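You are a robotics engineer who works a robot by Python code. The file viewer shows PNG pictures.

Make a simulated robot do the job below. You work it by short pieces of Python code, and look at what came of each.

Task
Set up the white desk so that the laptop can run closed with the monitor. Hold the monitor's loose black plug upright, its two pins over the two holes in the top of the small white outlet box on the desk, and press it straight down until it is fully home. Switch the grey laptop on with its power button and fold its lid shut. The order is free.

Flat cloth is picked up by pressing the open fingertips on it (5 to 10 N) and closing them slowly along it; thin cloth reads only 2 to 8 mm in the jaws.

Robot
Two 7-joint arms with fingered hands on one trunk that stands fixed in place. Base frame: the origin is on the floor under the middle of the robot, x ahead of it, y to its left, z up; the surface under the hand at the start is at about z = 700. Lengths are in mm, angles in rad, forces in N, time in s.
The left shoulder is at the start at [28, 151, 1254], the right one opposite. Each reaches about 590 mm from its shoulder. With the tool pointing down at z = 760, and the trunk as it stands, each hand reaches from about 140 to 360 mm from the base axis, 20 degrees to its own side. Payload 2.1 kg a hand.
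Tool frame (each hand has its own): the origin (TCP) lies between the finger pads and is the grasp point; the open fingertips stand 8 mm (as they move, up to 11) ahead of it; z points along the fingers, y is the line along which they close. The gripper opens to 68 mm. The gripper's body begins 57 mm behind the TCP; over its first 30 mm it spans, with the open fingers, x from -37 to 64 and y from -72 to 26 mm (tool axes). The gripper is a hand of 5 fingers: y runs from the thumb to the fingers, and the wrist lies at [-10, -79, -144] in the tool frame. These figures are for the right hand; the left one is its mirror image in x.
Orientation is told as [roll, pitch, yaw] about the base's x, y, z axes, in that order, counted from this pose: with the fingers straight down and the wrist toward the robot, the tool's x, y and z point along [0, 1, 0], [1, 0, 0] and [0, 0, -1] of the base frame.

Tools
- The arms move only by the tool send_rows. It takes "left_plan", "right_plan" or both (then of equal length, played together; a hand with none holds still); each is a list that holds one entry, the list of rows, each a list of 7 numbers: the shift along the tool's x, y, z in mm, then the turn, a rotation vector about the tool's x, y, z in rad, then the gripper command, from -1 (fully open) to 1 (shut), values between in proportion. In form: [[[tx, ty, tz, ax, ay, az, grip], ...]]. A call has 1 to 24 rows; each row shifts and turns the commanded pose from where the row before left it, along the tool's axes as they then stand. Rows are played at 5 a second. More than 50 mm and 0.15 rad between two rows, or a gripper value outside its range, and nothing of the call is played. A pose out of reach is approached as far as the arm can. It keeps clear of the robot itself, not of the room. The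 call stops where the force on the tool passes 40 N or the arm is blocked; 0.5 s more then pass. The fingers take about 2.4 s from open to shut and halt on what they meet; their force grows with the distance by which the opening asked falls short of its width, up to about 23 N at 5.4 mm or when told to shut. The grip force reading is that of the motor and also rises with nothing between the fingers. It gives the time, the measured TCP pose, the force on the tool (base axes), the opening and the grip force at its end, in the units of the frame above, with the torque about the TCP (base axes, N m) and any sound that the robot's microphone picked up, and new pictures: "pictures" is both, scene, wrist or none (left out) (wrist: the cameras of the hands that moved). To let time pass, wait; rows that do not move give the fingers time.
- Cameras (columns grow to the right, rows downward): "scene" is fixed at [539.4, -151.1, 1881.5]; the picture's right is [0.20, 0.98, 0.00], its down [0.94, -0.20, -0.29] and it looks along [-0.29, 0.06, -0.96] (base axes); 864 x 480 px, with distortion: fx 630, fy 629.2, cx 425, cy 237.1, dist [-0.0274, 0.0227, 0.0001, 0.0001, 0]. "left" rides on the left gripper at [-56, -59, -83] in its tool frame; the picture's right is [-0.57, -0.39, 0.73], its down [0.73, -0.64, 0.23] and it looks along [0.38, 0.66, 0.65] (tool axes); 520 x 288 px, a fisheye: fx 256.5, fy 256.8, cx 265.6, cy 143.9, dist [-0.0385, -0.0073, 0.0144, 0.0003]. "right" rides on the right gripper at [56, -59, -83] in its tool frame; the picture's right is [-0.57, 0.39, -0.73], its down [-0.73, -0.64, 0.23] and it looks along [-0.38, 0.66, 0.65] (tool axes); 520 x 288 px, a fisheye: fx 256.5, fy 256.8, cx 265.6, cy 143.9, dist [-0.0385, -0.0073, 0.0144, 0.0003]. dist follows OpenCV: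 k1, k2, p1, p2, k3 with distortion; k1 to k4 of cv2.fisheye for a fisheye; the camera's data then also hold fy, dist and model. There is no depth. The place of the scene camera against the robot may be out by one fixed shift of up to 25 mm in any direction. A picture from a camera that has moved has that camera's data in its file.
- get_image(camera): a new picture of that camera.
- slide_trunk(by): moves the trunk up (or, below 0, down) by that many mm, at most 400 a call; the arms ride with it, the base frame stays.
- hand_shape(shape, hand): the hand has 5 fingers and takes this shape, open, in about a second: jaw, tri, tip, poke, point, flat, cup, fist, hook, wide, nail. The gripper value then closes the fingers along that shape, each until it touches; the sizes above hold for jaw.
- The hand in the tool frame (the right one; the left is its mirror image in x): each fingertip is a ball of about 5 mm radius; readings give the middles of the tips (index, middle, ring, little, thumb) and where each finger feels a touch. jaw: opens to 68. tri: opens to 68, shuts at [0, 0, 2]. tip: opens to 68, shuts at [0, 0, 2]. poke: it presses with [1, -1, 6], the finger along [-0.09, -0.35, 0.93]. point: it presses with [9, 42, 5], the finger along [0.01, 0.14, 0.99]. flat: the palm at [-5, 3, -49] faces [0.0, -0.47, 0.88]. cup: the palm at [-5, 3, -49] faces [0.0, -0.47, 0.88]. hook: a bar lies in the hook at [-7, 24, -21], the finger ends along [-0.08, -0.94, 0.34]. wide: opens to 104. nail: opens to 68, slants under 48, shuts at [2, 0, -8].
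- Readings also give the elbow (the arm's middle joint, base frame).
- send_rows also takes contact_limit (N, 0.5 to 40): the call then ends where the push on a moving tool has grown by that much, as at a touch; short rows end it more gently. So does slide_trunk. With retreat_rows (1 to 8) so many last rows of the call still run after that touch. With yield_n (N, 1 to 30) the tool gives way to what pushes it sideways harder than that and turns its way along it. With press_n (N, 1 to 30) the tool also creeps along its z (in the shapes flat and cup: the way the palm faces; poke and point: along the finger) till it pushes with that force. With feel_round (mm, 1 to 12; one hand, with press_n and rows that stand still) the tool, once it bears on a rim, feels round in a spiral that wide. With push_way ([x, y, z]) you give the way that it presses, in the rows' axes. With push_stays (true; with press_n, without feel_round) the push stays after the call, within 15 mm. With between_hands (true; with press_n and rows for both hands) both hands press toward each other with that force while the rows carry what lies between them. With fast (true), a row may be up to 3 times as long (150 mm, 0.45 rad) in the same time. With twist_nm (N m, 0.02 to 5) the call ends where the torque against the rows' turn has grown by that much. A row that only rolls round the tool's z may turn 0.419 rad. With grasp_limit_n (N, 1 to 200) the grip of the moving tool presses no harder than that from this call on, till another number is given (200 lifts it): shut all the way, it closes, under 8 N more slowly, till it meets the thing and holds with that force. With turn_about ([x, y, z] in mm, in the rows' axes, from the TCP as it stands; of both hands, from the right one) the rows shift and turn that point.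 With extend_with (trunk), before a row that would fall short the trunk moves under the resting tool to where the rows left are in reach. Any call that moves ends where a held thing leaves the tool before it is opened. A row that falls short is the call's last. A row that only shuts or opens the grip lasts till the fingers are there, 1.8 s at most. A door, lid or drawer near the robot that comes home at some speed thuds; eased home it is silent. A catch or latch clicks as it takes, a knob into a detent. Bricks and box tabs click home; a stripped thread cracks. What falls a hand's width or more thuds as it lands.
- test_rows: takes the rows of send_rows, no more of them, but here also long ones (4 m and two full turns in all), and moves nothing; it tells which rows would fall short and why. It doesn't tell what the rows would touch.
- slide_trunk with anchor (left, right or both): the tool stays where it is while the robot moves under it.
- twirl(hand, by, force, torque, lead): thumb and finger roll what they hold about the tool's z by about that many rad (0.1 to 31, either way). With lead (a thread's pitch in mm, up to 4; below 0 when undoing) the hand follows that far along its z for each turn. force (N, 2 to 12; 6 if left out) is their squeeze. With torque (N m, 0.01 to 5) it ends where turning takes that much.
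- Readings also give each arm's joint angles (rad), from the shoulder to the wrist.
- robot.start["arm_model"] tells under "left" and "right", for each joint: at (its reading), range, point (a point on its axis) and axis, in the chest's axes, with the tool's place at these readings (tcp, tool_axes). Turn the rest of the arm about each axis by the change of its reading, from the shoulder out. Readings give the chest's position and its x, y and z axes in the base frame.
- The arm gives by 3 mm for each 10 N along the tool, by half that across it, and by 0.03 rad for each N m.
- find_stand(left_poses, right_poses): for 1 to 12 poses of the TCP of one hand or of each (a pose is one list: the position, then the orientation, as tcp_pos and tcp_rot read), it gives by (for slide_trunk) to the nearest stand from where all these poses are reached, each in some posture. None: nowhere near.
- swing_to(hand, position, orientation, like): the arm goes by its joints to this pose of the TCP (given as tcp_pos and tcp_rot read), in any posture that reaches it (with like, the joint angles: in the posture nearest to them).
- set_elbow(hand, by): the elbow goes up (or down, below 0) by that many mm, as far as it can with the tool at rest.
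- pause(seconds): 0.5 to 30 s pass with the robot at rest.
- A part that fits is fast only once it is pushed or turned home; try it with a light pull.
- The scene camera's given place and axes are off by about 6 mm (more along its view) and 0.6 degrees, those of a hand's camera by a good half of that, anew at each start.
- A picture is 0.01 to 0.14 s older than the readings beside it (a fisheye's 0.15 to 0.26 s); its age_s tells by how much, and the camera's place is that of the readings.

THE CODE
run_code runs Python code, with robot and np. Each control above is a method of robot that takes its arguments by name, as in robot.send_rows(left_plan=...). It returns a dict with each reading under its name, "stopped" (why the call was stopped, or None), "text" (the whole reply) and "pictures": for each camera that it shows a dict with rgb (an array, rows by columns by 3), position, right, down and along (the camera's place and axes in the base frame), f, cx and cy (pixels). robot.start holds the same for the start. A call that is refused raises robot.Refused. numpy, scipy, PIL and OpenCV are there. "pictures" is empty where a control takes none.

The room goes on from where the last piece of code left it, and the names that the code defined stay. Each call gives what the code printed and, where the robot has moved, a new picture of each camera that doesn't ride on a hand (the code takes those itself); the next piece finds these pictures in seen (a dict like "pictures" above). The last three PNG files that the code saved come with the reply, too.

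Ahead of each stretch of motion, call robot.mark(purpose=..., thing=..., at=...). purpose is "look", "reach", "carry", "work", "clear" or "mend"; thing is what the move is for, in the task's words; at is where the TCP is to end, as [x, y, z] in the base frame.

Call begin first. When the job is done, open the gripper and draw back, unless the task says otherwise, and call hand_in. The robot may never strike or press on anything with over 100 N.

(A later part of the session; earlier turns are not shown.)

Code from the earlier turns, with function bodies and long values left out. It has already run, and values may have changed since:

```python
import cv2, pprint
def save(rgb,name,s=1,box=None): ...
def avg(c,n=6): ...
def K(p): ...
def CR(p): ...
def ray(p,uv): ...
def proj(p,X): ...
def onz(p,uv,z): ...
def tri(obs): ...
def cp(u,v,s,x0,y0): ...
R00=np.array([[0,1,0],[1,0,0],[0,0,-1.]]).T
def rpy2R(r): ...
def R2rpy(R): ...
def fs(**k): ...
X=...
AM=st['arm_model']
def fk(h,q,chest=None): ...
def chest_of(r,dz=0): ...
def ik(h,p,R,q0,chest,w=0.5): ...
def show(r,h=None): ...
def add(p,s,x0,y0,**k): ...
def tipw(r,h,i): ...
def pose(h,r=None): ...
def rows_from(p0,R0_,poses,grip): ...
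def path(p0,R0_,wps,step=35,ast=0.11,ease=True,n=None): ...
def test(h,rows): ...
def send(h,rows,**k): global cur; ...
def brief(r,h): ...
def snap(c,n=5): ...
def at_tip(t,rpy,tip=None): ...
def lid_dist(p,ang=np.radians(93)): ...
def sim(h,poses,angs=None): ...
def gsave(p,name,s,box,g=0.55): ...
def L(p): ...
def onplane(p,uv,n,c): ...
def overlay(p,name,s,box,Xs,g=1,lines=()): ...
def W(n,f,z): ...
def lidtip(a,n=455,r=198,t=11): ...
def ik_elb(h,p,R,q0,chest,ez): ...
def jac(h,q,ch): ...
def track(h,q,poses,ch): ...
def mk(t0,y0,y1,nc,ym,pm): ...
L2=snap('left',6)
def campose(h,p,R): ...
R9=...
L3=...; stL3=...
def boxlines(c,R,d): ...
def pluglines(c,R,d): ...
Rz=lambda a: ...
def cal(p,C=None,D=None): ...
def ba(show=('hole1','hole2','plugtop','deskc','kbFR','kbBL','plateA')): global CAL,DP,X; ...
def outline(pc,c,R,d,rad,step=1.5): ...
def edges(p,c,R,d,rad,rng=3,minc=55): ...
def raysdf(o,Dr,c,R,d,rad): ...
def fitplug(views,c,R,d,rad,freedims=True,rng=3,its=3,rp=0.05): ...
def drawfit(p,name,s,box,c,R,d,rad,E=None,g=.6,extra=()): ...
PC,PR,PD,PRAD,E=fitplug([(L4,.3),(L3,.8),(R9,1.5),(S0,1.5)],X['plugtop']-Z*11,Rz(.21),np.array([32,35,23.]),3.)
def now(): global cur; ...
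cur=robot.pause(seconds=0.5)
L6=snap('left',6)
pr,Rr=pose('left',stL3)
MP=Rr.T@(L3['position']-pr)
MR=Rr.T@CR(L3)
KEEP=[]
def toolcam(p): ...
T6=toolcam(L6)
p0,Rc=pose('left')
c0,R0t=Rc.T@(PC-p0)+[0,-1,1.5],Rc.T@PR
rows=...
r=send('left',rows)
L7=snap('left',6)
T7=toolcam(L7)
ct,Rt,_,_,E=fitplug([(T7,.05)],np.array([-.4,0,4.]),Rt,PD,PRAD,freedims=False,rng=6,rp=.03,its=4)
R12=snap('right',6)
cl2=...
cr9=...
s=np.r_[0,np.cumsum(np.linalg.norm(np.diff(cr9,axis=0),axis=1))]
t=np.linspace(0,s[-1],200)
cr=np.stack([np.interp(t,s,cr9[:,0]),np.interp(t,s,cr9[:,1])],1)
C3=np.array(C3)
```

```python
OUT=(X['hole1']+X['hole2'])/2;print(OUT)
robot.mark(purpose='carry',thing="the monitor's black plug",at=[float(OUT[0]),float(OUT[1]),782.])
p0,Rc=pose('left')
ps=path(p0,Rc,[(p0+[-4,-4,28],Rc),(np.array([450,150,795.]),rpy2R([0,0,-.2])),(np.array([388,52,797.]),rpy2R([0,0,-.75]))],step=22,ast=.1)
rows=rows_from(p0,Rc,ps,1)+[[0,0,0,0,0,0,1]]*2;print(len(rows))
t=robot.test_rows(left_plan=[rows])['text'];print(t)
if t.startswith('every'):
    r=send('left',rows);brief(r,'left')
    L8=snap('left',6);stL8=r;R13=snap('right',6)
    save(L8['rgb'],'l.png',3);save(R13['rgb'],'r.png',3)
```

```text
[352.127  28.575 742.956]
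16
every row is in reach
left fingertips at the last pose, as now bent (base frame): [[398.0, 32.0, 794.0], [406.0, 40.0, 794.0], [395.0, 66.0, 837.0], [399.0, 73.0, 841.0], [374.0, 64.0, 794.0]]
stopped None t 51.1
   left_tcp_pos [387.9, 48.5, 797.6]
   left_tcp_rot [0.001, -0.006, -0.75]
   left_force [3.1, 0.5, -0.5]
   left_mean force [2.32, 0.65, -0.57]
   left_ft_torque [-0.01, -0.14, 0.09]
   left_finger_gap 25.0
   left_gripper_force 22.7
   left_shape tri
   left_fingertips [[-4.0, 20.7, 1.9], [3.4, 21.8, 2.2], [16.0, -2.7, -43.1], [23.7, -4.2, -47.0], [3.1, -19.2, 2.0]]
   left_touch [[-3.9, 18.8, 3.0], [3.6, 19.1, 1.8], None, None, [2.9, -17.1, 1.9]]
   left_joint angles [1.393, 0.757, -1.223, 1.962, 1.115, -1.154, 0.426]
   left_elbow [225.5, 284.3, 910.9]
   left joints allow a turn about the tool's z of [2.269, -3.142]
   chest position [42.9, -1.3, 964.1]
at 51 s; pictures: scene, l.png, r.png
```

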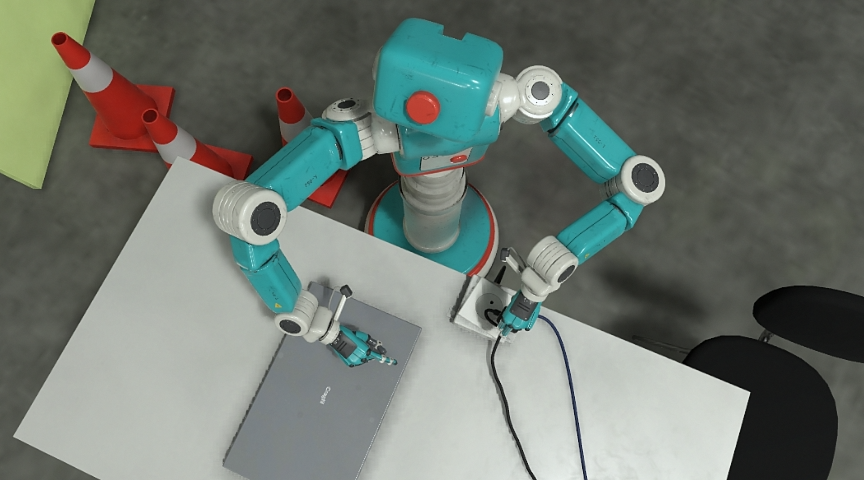

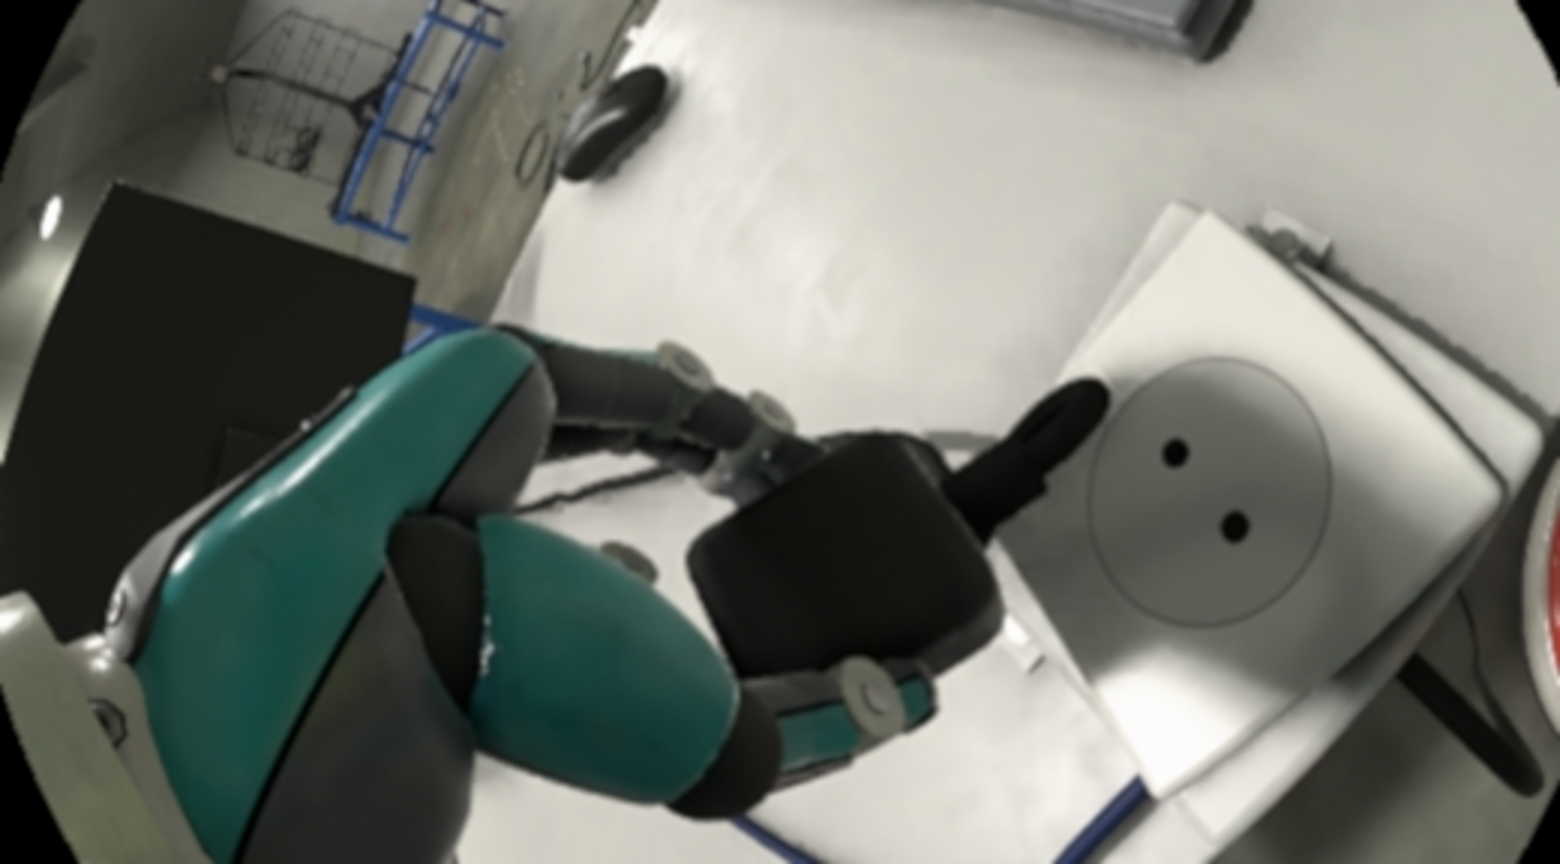

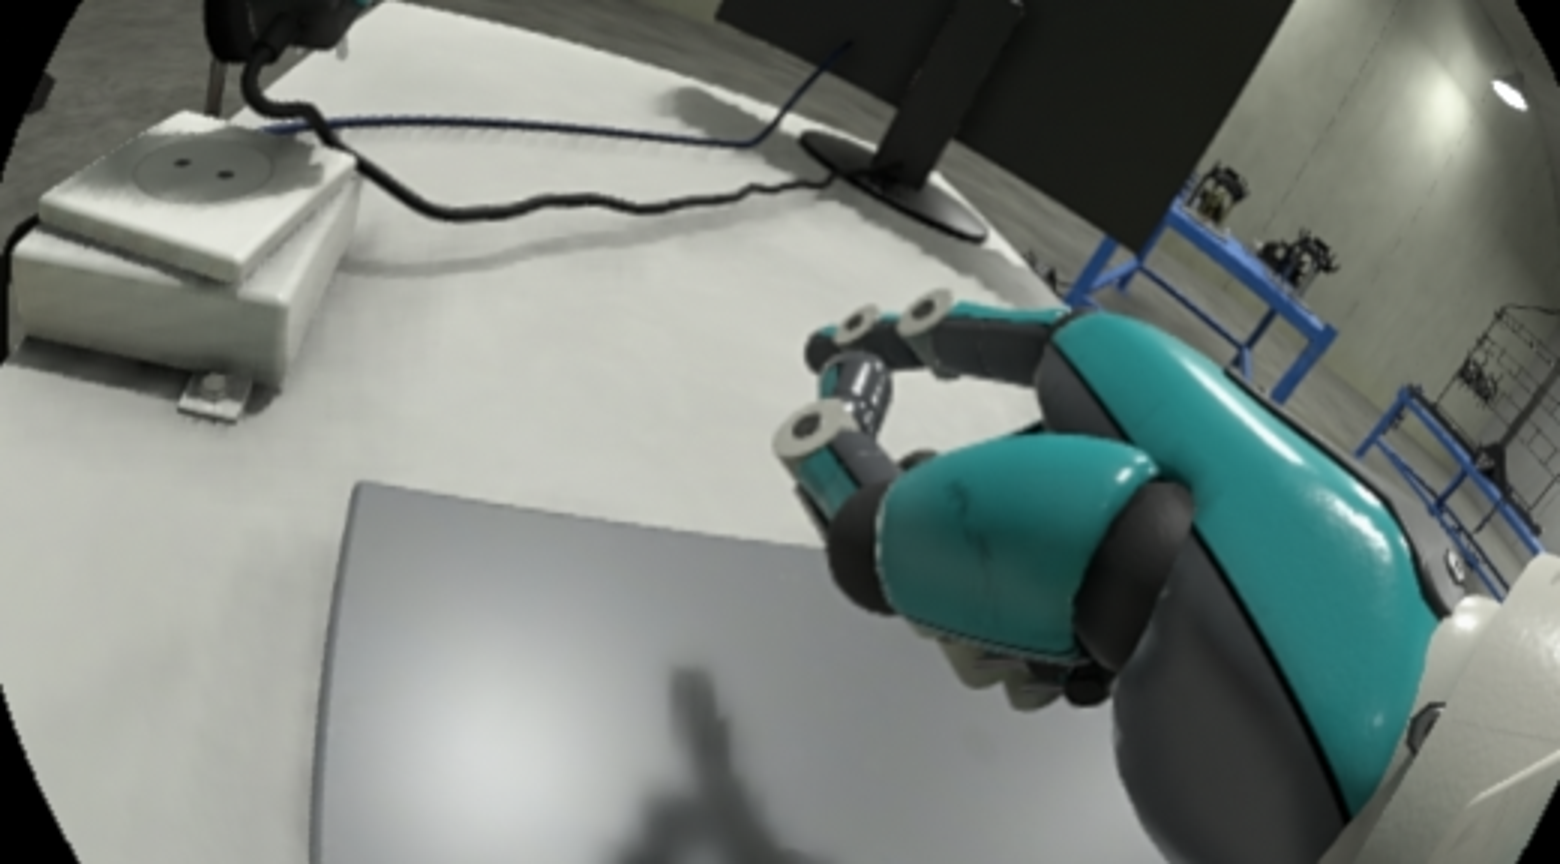

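```python
T8=toolcam(L8)
def blob(p,uv,rad=7):
    g=np.asarray(p['rgb'],float).mean(2);u,v=uv
    for _ in range(3):
        yy,xx=np.mgrid[:g.shape[0],:g.shape[1]];rr=np.hypot(xx-u,yy-v)
        bg=np.median(g[(rr>rad)&(rr<rad+2)]);m=rr<=rad;w=np.clip(bg-g[m]-.25*(bg-g[m].min()),0,None)
        u,v=(xx[m]@w)/w.sum(),(yy[m]@w)/w.sum()
    return np.array([u,v])
h1=blob(L8,cp(1235,527,3,0,0),8);h2=blob(L8,cp(1175,453,3,0,0),8);print(h1,h2,proj(cal(L8),[X['hole1'],X['hole2']]))
print(onz(cal(L8),h1,742.5),onz(cal(L8),h2,742.5))
gsave(L8,'a.png',6,(210,110,390,260),.45)
gsave(R13,'b.png',10,(50,0,170,80),.45)
S6=snap('scene',6);gsave(S6,'c.png',10,(450,260,560,370),.6)
```

```text
[411.182 175.148] [391.378 150.647] [[413.624 178.164]
 [393.569 153.057]]
[347.192  33.735 742.5  ] [360.47  20.3  742.5 ]
at 51 s; pictures: a.png, b.png, c.png
```

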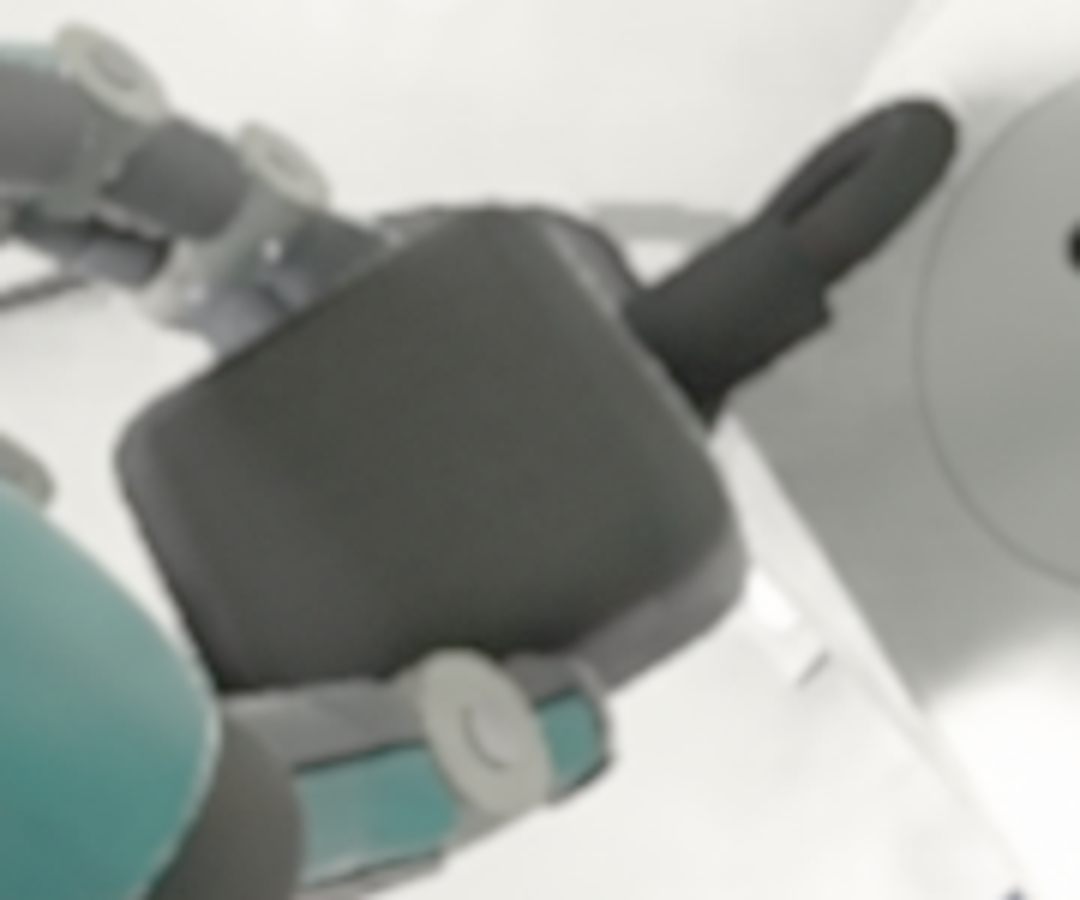

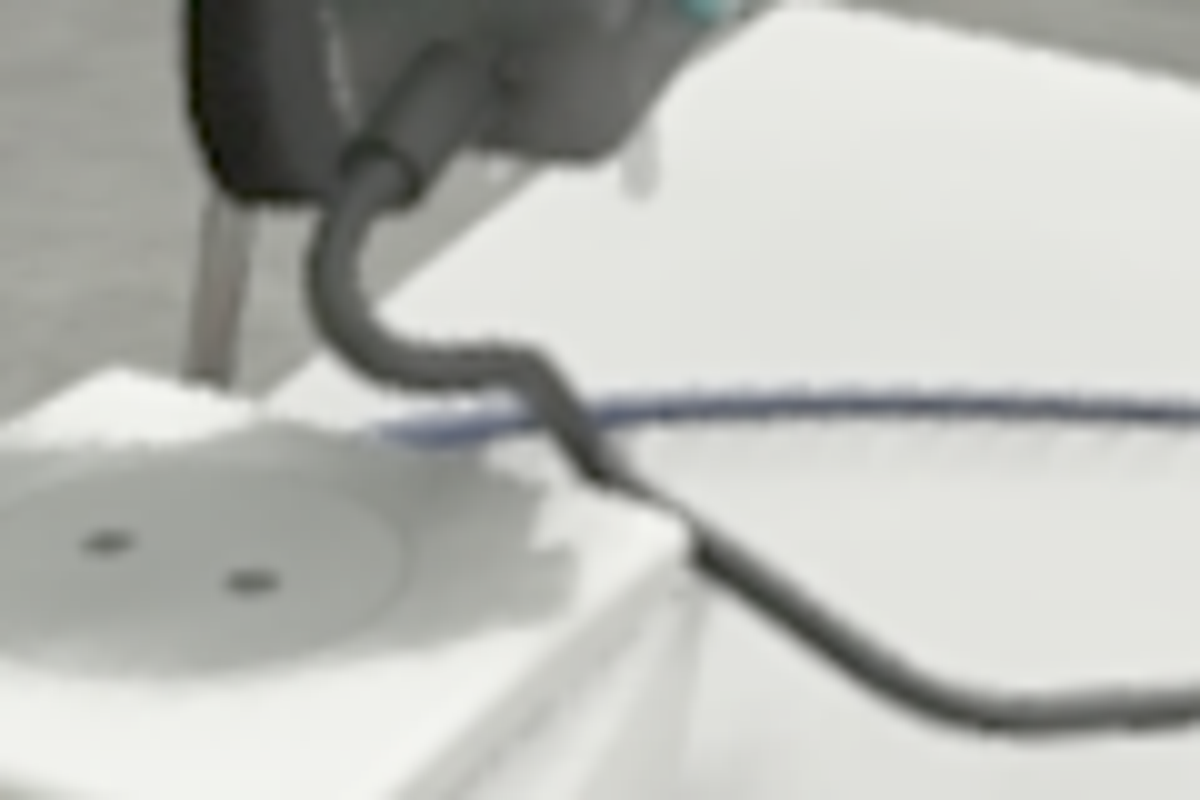

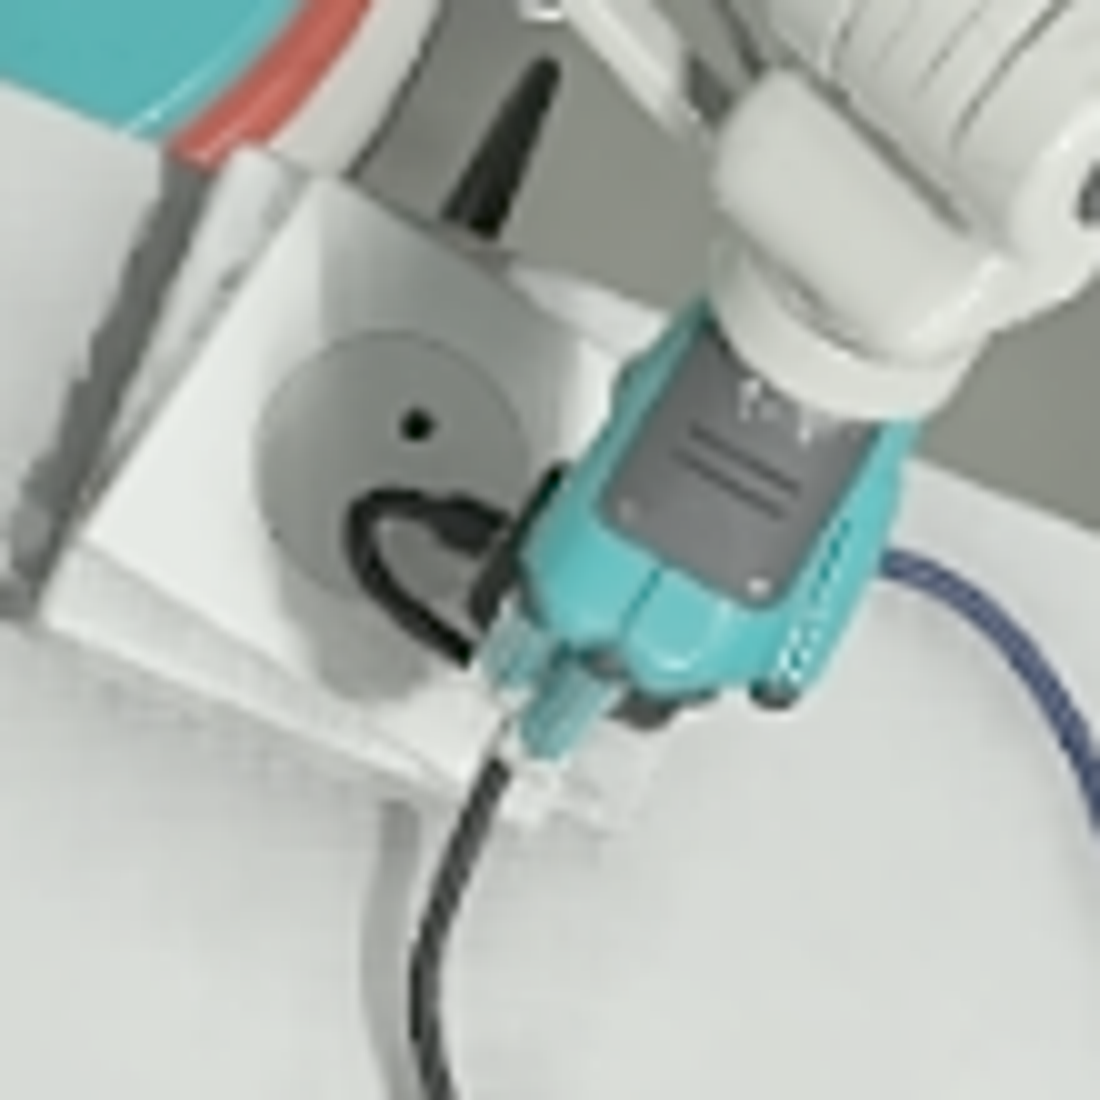

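```python
Rt7=Rt.copy();ct7=ct.copy()
best=None
for ang in [0.4,0.55]:
    res=fitplug([(T8,.05)],np.array([1.5,0,3.]),cv2.Rodrigues(np.array([0,ang,0.]))[0]@Rt7,PD,PRAD,freedims=False,rng=7,rp=.2,its=5)
    print(np.degrees(cv2.Rodrigues(res[1]@R00.T)[0].ravel()))
ct,Rt,_,_,E=res
drawfit(T8,'a.png',6,(210,110,390,260),ct,Rt,PD,PRAD,E[0],g=.45,extra=[cur['left_fingertips'][i] for i in (0,1,4)])
p0,Rc=pose('left')
drawfit(R13,'b.png',10,(50,0,170,80),p0+Rc@ct,Rc@Rt,PD,PRAD,g=.45)
rng=np.random.default_rng(0)
def allik(h,p,R,ch,n=25):
    lo,hi=np.array(AM[h]['range']).T;S=[]
    for _ in range(n):
        q,e=ik(h,p,R,rng.uniform(lo,hi),ch,w=.2)
        if e<1.5: S.append((np.minimum(q-lo,hi-q).min(),q,fk(h,q,ch)[2][3]))
    S.sort(key=lambda s:-s[0]);return S
for yaw in [1.57,2.0,2.356]:
    print('yaw',yaw);fs(left_poses=[[353,28,785,0,0,yaw],[353,28,755,0,0,yaw]])
    for m,q,e in allik('left',np.array([353,28,770.]),rpy2R([0,0,yaw]),chest_of(cur))[:5]: print('  %.2f'%m,q.round(2),e.round())
```

```text
c [1.824 0.179 4.002] rpy deg [-151.94    11.92    97.848] d [35.499 39.35  23.215] rad 6.77 n [100] cost 18.1 shifts [-0.  0. -0.]
[-13.569  27.098   4.745]
c [ 1.031 -0.415  1.596] rpy deg [-177.466   18.753  104.843] d [35.499 39.35  23.215] rad 6.77 n [113] cost 35.1 shifts [0. 0. 0.]
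[-18.967   0.069  14.293]
yaw 1.57
by: -100.0
  0.26 [ 1.95 -0.04 -2.08  1.41 -1.4   1.74 -0.23] [273. 121. 995.]
  0.15 [ 2.11 -0.15 -2.3   1.41  1.96 -1.55  2.85] [ 263.  101. 1022.]
  0.15 [ 1.85  0.01 -1.94  1.41 -1.53  1.86 -0.22] [276. 130. 977.]
  0.00 [ 1.72  0.05 -1.77  1.41 -1.69  2.01 -0.23] [277. 137. 953.]
  0.00 [ 1.72  0.05 -1.77  1.41  1.45 -2.01  2.92] [277. 137. 953.]
yaw 2.0
by: -100.0
  0.16 [ 1.87 -0.07 -2.03  1.16 -1.25  1.85 -0.01] [274. 115. 978.]
  0.05 [ 2.12 -0.27 -2.51  1.16  2.37 -1.56  2.95] [ 258.   79. 1018.]
  0.00 [ 2.07 -0.22 -2.41  1.16  2.27 -1.61  3.  ] [ 262.   88. 1012.]
  0.00 [ 1.73 -0.02 -1.8   1.16 -1.47  2.01  0.03] [276. 124. 954.]
  0.00 [ 1.73 -0.02 -1.8   1.16 -1.47  2.01  0.03] [276. 124. 954.]
yaw 2.356
by: -100.0
  0.13 [ 1.84 -0.08 -2.04  0.98 -1.09  1.88  0.19] [274. 112. 971.]
  0.00 [ 1.71 -0.03 -1.79  0.98  1.82 -2.01 -2.9 ] [275. 120. 950.]
at 51 s; pictures: scene, a.png, b.png
```

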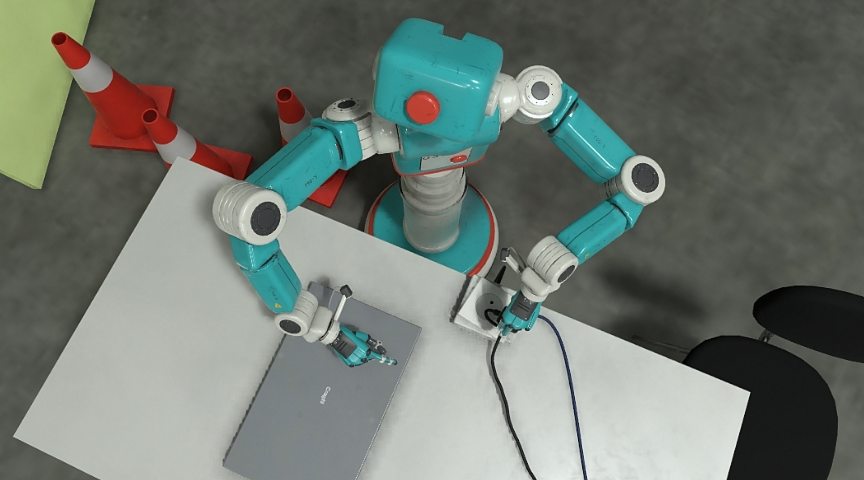

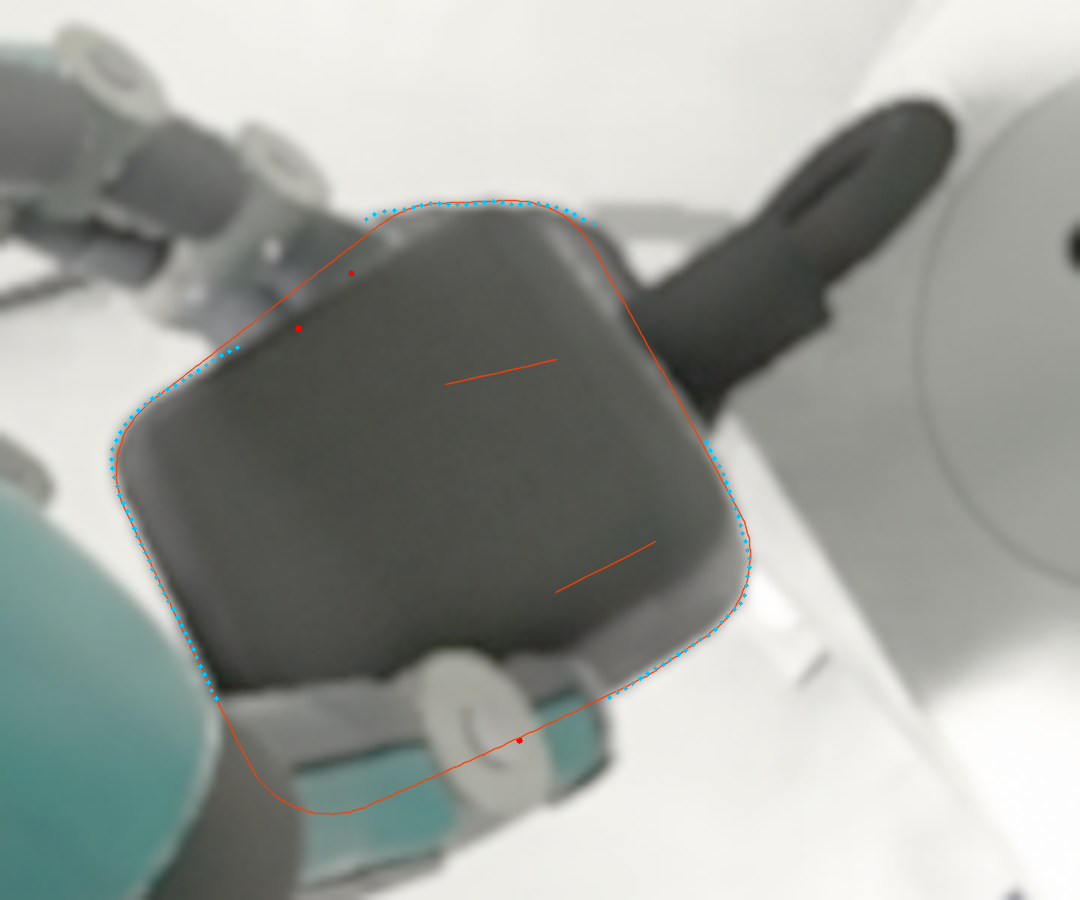

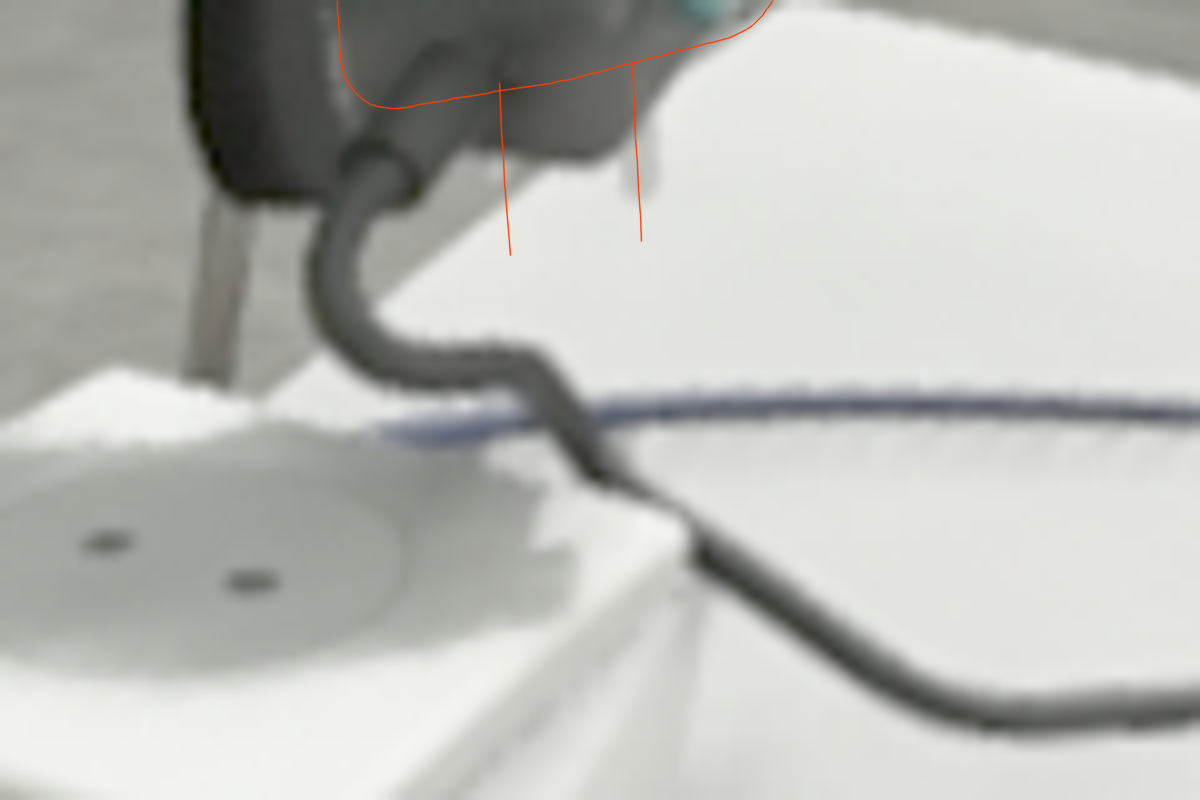

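```python
L8w=L8
pc,pR,_,_,E=fitplug([(L8,.05),(R13,1.5)],p0+Rc@[1.8,0.2,4],Rc@cv2.Rodrigues(np.radians([-8,33,3.]))[0]@R00,PD,PRAD,freedims=False,rng=3,rp=.2,its=5)
print(Rc.T@(pc-p0),np.degrees(cv2.Rodrigues(Rc.T@pR@R00.T)[0].ravel()))
drawfit(R13,'b.png',10,(50,0,170,80),pc,pR,PD,PRAD,E[1],g=.45)
def handR(yaw,tilt): return rpy2R([0,0,yaw])@cv2.Rodrigues(np.array([0,-tilt,0.]))[0]
for tilt in [0,.26,.52]:
    print('tilt',tilt)
    for z in (785,755):
        S=allik('left',np.array([353,28.,z]),handR(2.356,tilt),chest_of(cur),30)
        for sg in (-1,1):
            for m,q,e in [s for s in S if s[1][5]*sg>0][:2]: print('  ',z,'%.2f'%m,q.round(2),e.round())
    wps=[(np.array([405,65,810.]),handR(0.2,tilt)),(np.array([385,55,810.]),handR(1.3,tilt)),(np.array([353,28,795.]),handR(2.356,tilt))]
    ps=path(p0,Rc,wps,n=20,ease=False)+[(np.array([353,28,z]),handR(2.356,tilt)) for z in (780,765,750.)]
    print('  ',robot.test_rows(left_plan=[rows_from(p0,Rc,ps,1)])['text'][:260])
    o=track('left',cur['left_joint angles'],ps,chest_of(cur));print('   ',o[-1][0],[round(e) for _,e,_ in o])
```

```text
c [387.796  51.272 794.759] rpy deg [ 33.074 -16.753 -51.761] d [35.499 39.35  23.215] rad 6.77 n [54, 29] cost 43.4 shifts [ 0.001 -0.001 -0.001 -1.392  1.339  0.482]
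[ 1.955 -1.983  2.831] [-18.415  31.414   3.737]
tilt 0
   785 0.00 [ 1.78 -0.03 -1.82  1.    1.89 -2.01 -2.89] [276. 121. 963.]
   785 0.00 [ 1.78 -0.03 -1.82  1.    1.89 -2.01 -2.89] [276. 121. 963.]
   785 0.07 [ 1.84 -0.06 -1.96  1.   -1.13  1.94  0.22] [275. 117. 974.]
   785 0.00 [ 1.78 -0.03 -1.83  1.   -1.25  2.01  0.25] [276. 120. 963.]
   755 0.00 [ 1.65 -0.04 -1.75  0.96  1.74 -2.01 -2.91] [274. 118. 937.]
   755 0.00 [ 1.65 -0.04 -1.75  0.96  1.74 -2.01 -2.91] [274. 118. 937.]
   755 0.17 [ 1.81 -0.1  -2.08  0.95 -1.09  1.84  0.17] [274. 109. 963.]
   755 0.00 [ 1.65 -0.04 -1.75  0.95 -1.4   2.01  0.23] [274. 118. 937.]
   left hand would fall short: row 20, 21, 22, 23 (row 20: joint 3, 7 at its end (1 is at the shoulder); short by 7.0 mm and 0.122 rad; another posture of the arm reaches the last pose; with extend_with the robot looks for a place from which the rows are in reach
    [ 1.866 -0.335 -2.566  0.671  2.526 -1.779  3.002] [0, 0, 0, 0, 0, 0, 0, 0, 0, 0, 0, 0, 0, 0, 0, 0, 0, 0, 0, 28, 16, 28, 35]
tilt 0.26
   785 0.00 [ 1.8  -0.09 -1.88  1.1   1.8  -2.01 -2.68] [274. 109. 967.]
   785 0.00 [ 1.8  -0.09 -1.88  1.1   1.8  -2.01 -2.68] [274. 109. 967.]
   785 0.17 [ 2.04 -0.23 -2.32  1.1  -0.92  1.74  0.33] [ 263.   85. 1006.]
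   785 0.10 [ 1.89 -0.13 -2.04  1.1  -1.2   1.91  0.42] [271. 102. 982.]
   755 0.00 [ 1.67 -0.1  -1.83  1.05  1.66 -2.01 -2.69] [272. 107. 940.]
   755 0.00 [ 1.67 -0.1  -1.83  1.05  1.66 -2.01 -2.69] [272. 107. 940.]
   755 0.19 [ 1.9  -0.22 -2.27  1.05 -1.04  1.74  0.36] [267.  86. 979.]
   755 0.09 [ 1.76 -0.13 -1.98  1.05 -1.33  1.91  0.43] [272. 102. 954.]
   left hand would fall short: row 16, 17, 18, 19, 20, 21, 22, 23 (row 16: joint 6, 7 at its end (1 is at the shoulder); short by 9.0 mm and 0.157 rad; another posture of the arm reaches the last pose; with extend_with the robot looks for a place from which the r
    [ 1.775 -0.401 -2.566  0.332  2.645 -1.92   3.002] [0, 0, 0, 0, 0, 0, 0, 0, 0, 0, 0, 0, 0, 0, 6, 20, 9, 19, 32, 78, 81, 85, 113]
tilt 0.52
   785 0.00 [ 1.83 -0.19 -2.01  1.13  1.76 -2.01 -2.51] [269.  89. 970.]
   785 0.00 [ 1.83 -0.19 -2.01  1.13  1.76 -2.01 -2.51] [269.  89. 970.]
   785 0.12 [ 1.98 -0.28 -2.25  1.13 -1.13  1.84  0.57] [261.  73. 994.]
   785 0.03 [ 1.85 -0.2  -2.04  1.13 -1.34  1.98  0.63] [268.  87. 974.]
   755 0.00 [ 1.7  -0.19 -1.97  1.07  1.63 -2.01 -2.51] [267.  87. 943.]
   755 0.00 [ 1.7  -0.19 -1.97  1.07  1.63 -2.01 -2.51] [267.  87. 943.]
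   755 0.03 [ 1.72 -0.2  -2.01  1.07 -1.47  1.98  0.63] [267.  85. 946.]
   755 0.00 [ 1.7  -0.19 -1.97  1.07 -1.51  2.01  0.63] [267.  87. 943.]
   left hand would fall short: row 14, 15, 16, 17, 18, 19, 20, 21, 22, 23 (row 14: joint 6, 7 at its end (1 is at the shoulder); short by 3.0 mm and 0.07 rad; another posture of the arm reaches the last pose; with extend_with the robot looks for a place from whic
    [ 1.742 -0.401 -2.566  0.255  2.573 -1.922  3.002] [0, 0, 0, 0, 0, 0, 0, 0, 0, 0, 0, 0, 0, 15, 34, 51, 59, 75, 87, 115, 172, 140, 122]
at 51 s; pictures: scene, b.png
```

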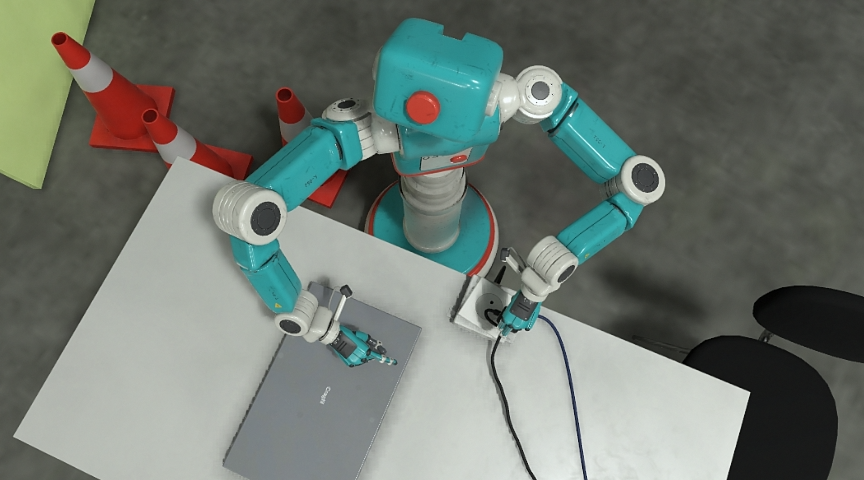

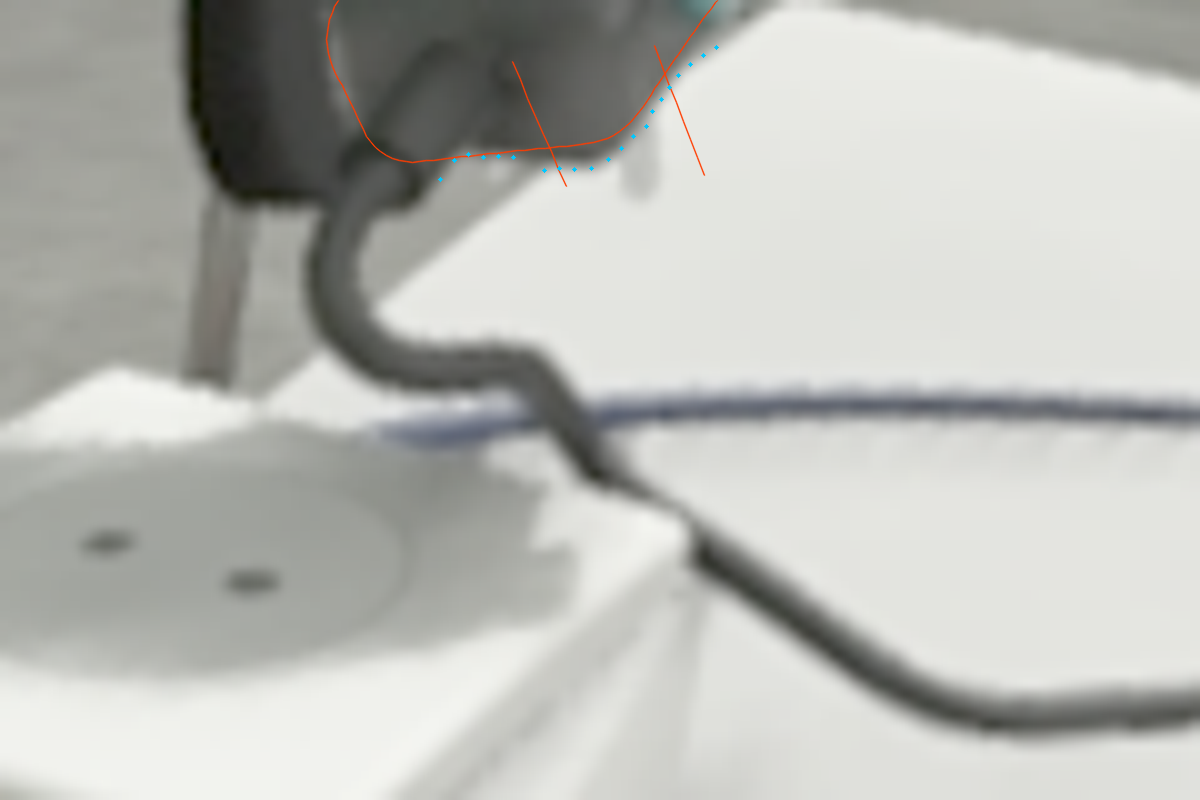

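```python
p0,Rc=pose('left');tg=np.array([425,45,805.])
robot.mark(purpose='mend',thing="the monitor's black plug",at=tg.tolist())
ps=path(p0,Rc,[(tg,handR(0.6,0.4))],ast=.11)
rows=rows_from(p0,Rc,ps,1)+[[0,0,0,0,0,0,1]]*4
t=robot.test_rows(left_plan=[rows])['text'];print(len(rows),t)
if t.startswith('every'):
    r=send('left',rows);brief(r,'left')
    L9=snap('left',6);stL9=r;R14=snap('right',6)
    gsave(L9,'l.png',3,(0,0,520,288),.6);gsave(R14,'r.png',5,(0,0,340,150),.6)
```

```text
20 every row is in reach
left fingertips at the last pose, as now bent (base frame): [[445.0, 56.0, 803.0], [440.0, 62.0, 800.0], [405.0, 72.0, 837.0], [399.0, 79.0, 837.0], [408.0, 39.0, 800.0]]
stopped None t 56.1
   left_tcp_pos [425.4, 46.0, 803.6]
   left_tcp_rot [-0.4, 0.001, 0.601]
   left_force [0.2, -0.6, -0.7]
   left_mean force [0.14, -0.09, -0.95]
   left_ft_torque [0.03, 0.01, -0.01]
   left_finger_gap 24.1
   left_gripper_force 23.4
   left_shape tri
   left_fingertips [[-2.6, 21.1, 3.1], [8.6, 18.6, 2.9], [16.0, -2.7, -43.1], [23.7, -4.2, -47.0], [-5.5, -19.0, 1.7]]
   left_touch [[-4.5, 18.4, 2.9], [7.7, 17.1, 2.8], None, None, [-4.2, -17.6, 2.5]]
   left_joint angles [1.264, 0.504, -1.127, 1.944, 0.499, -1.702, 1.855]
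   left_elbow [240.4, 236.3, 877.9]
   left joints allow a turn about the tool's z of [1.396, -1.571]
   chest position [42.2, -0.5, 964.0]
at 56 s; pictures: scene, l.png, r.png
```

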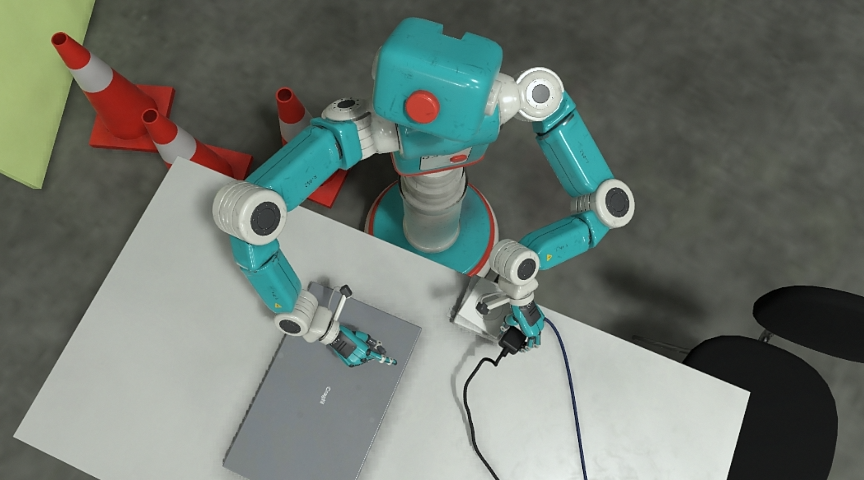

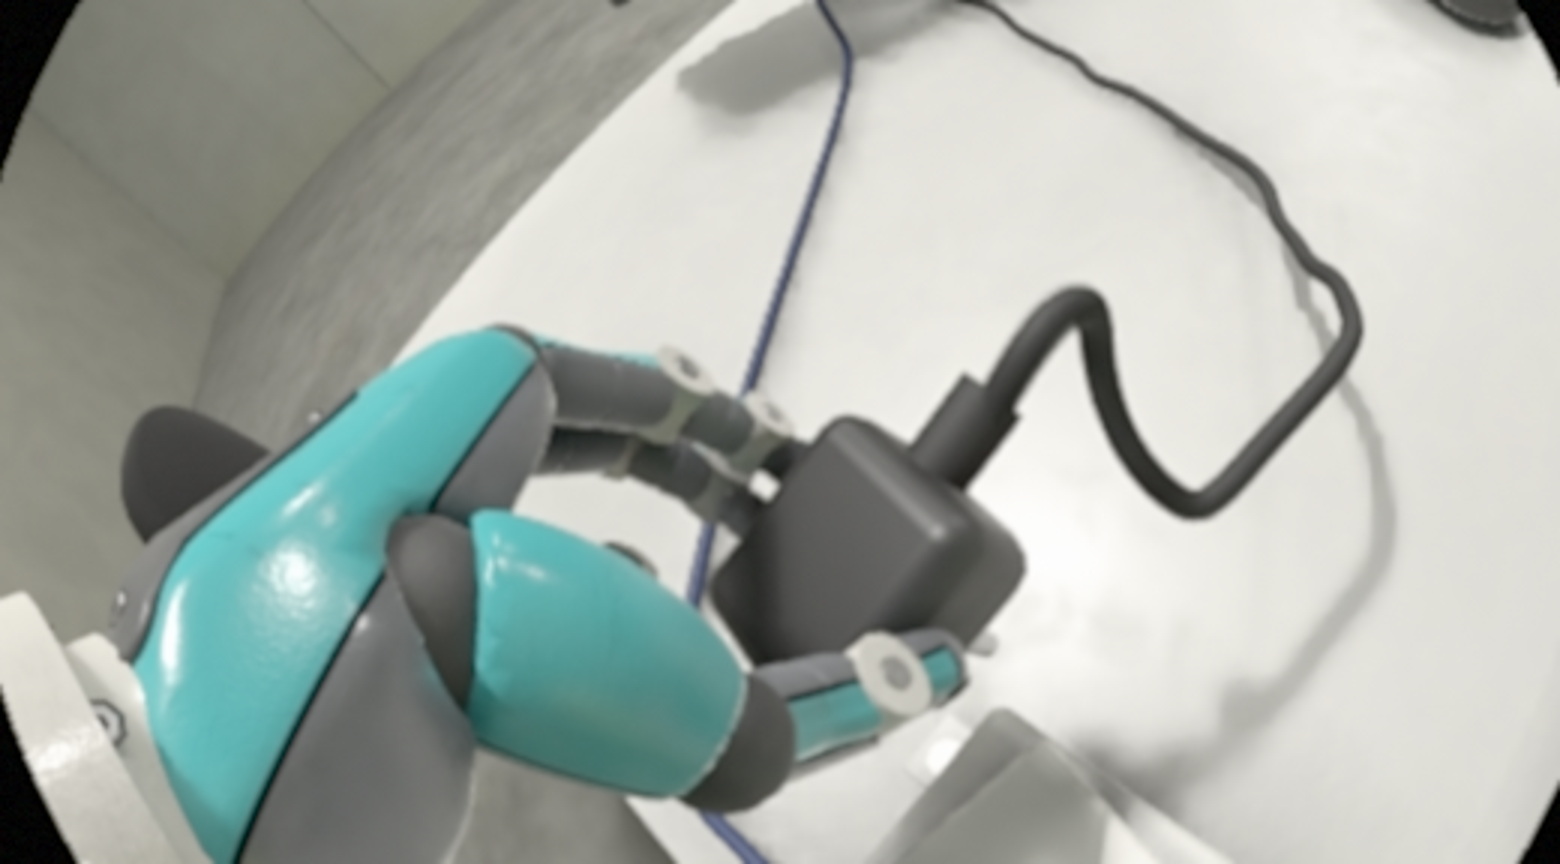

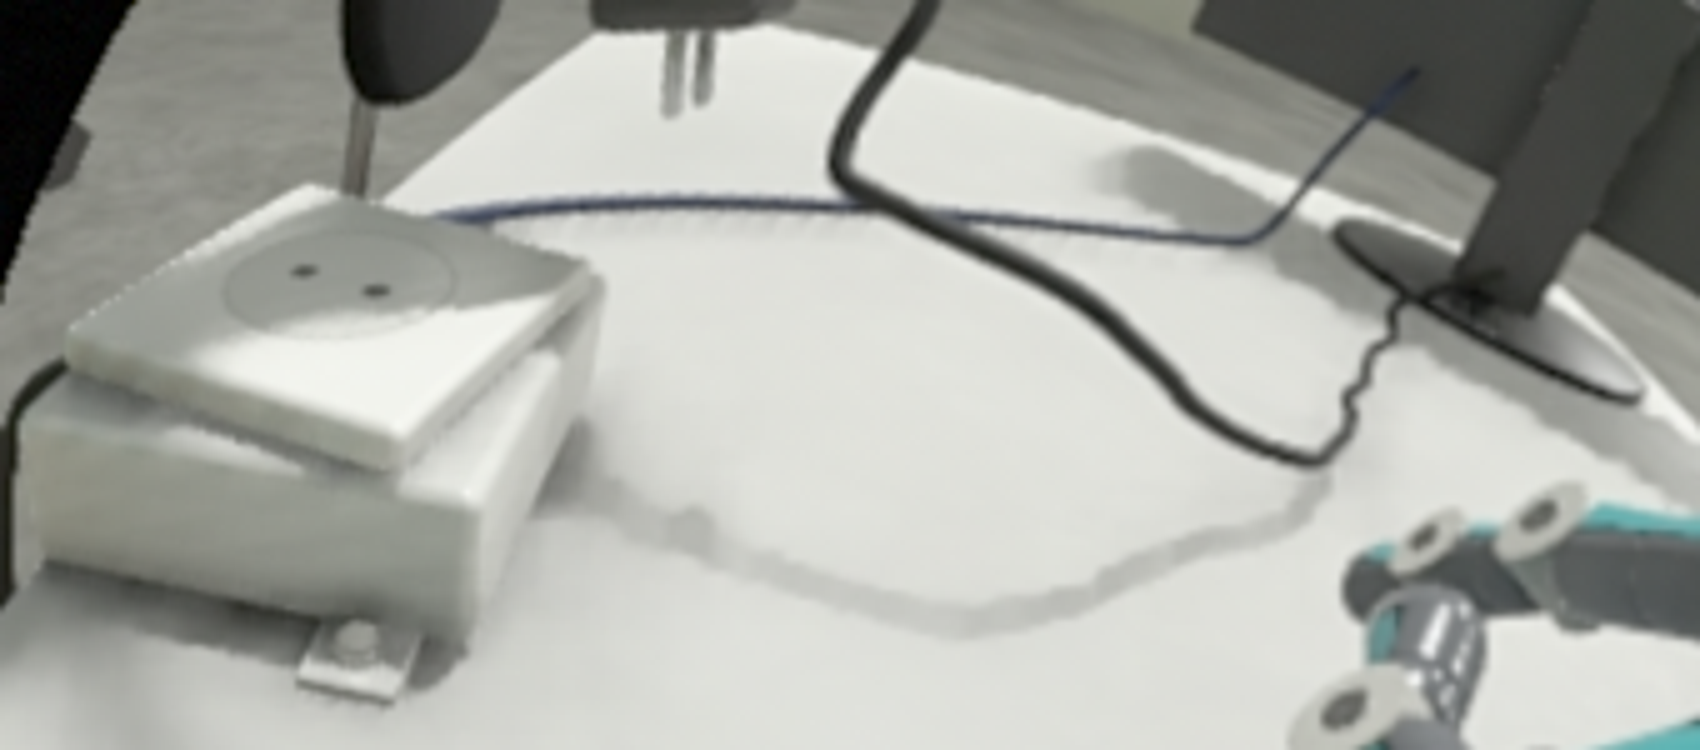

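```python
def inhand(p,c0,rv0,name='a.png',rng=6):
    T=toolcam(p)
    ct,Rt,_,_,E=fitplug([(T,.05)],np.array(c0,float),cv2.Rodrigues(np.radians(np.array(rv0,float)))[0]@R00,PD,PRAD,freedims=False,rng=rng,rp=.1,its=5)
    rv=np.degrees(cv2.Rodrigues(Rt@R00.T)[0].ravel());print('in hand: centre',ct,'turn deg',rv)
    drawfit(T,name,6,(210,100,380,260),ct,Rt,PD,PRAD,E[0],g=.5,extra=[cur['left_fingertips'][i] for i in (0,1,4)]+[ct+Rt@[0,-37,0]])
    return ct,Rt,rv
ct,Rt,rv=inhand(L9,[-.5,0,4],[0,3,-6])
inhand(L7,[-.5,0.5,4.3],[0,0,0],'b.png');
```

```text
c [-0.784 -0.35   4.472] rpy deg [-172.806    3.753   80.036] d [35.499 39.35  23.215] rad 6.77 n [107] cost 13.8 shifts [-0. -0. -0.]
in hand: centre [-0.784 -0.35   4.472] turn deg [ -3.113   7.499 -10.183]
c [-0.458  0.717  4.484] rpy deg [179.729   0.197  88.953] d [35.499 39.35  23.215] rad 6.77 n [70] cost 3.1 shifts [-0. -0. -0.]
in hand: centre [-0.458  0.717  4.484] turn deg [-0.2   -0.269 -1.046]
at 56 s; pictures: a.png, b.png
```

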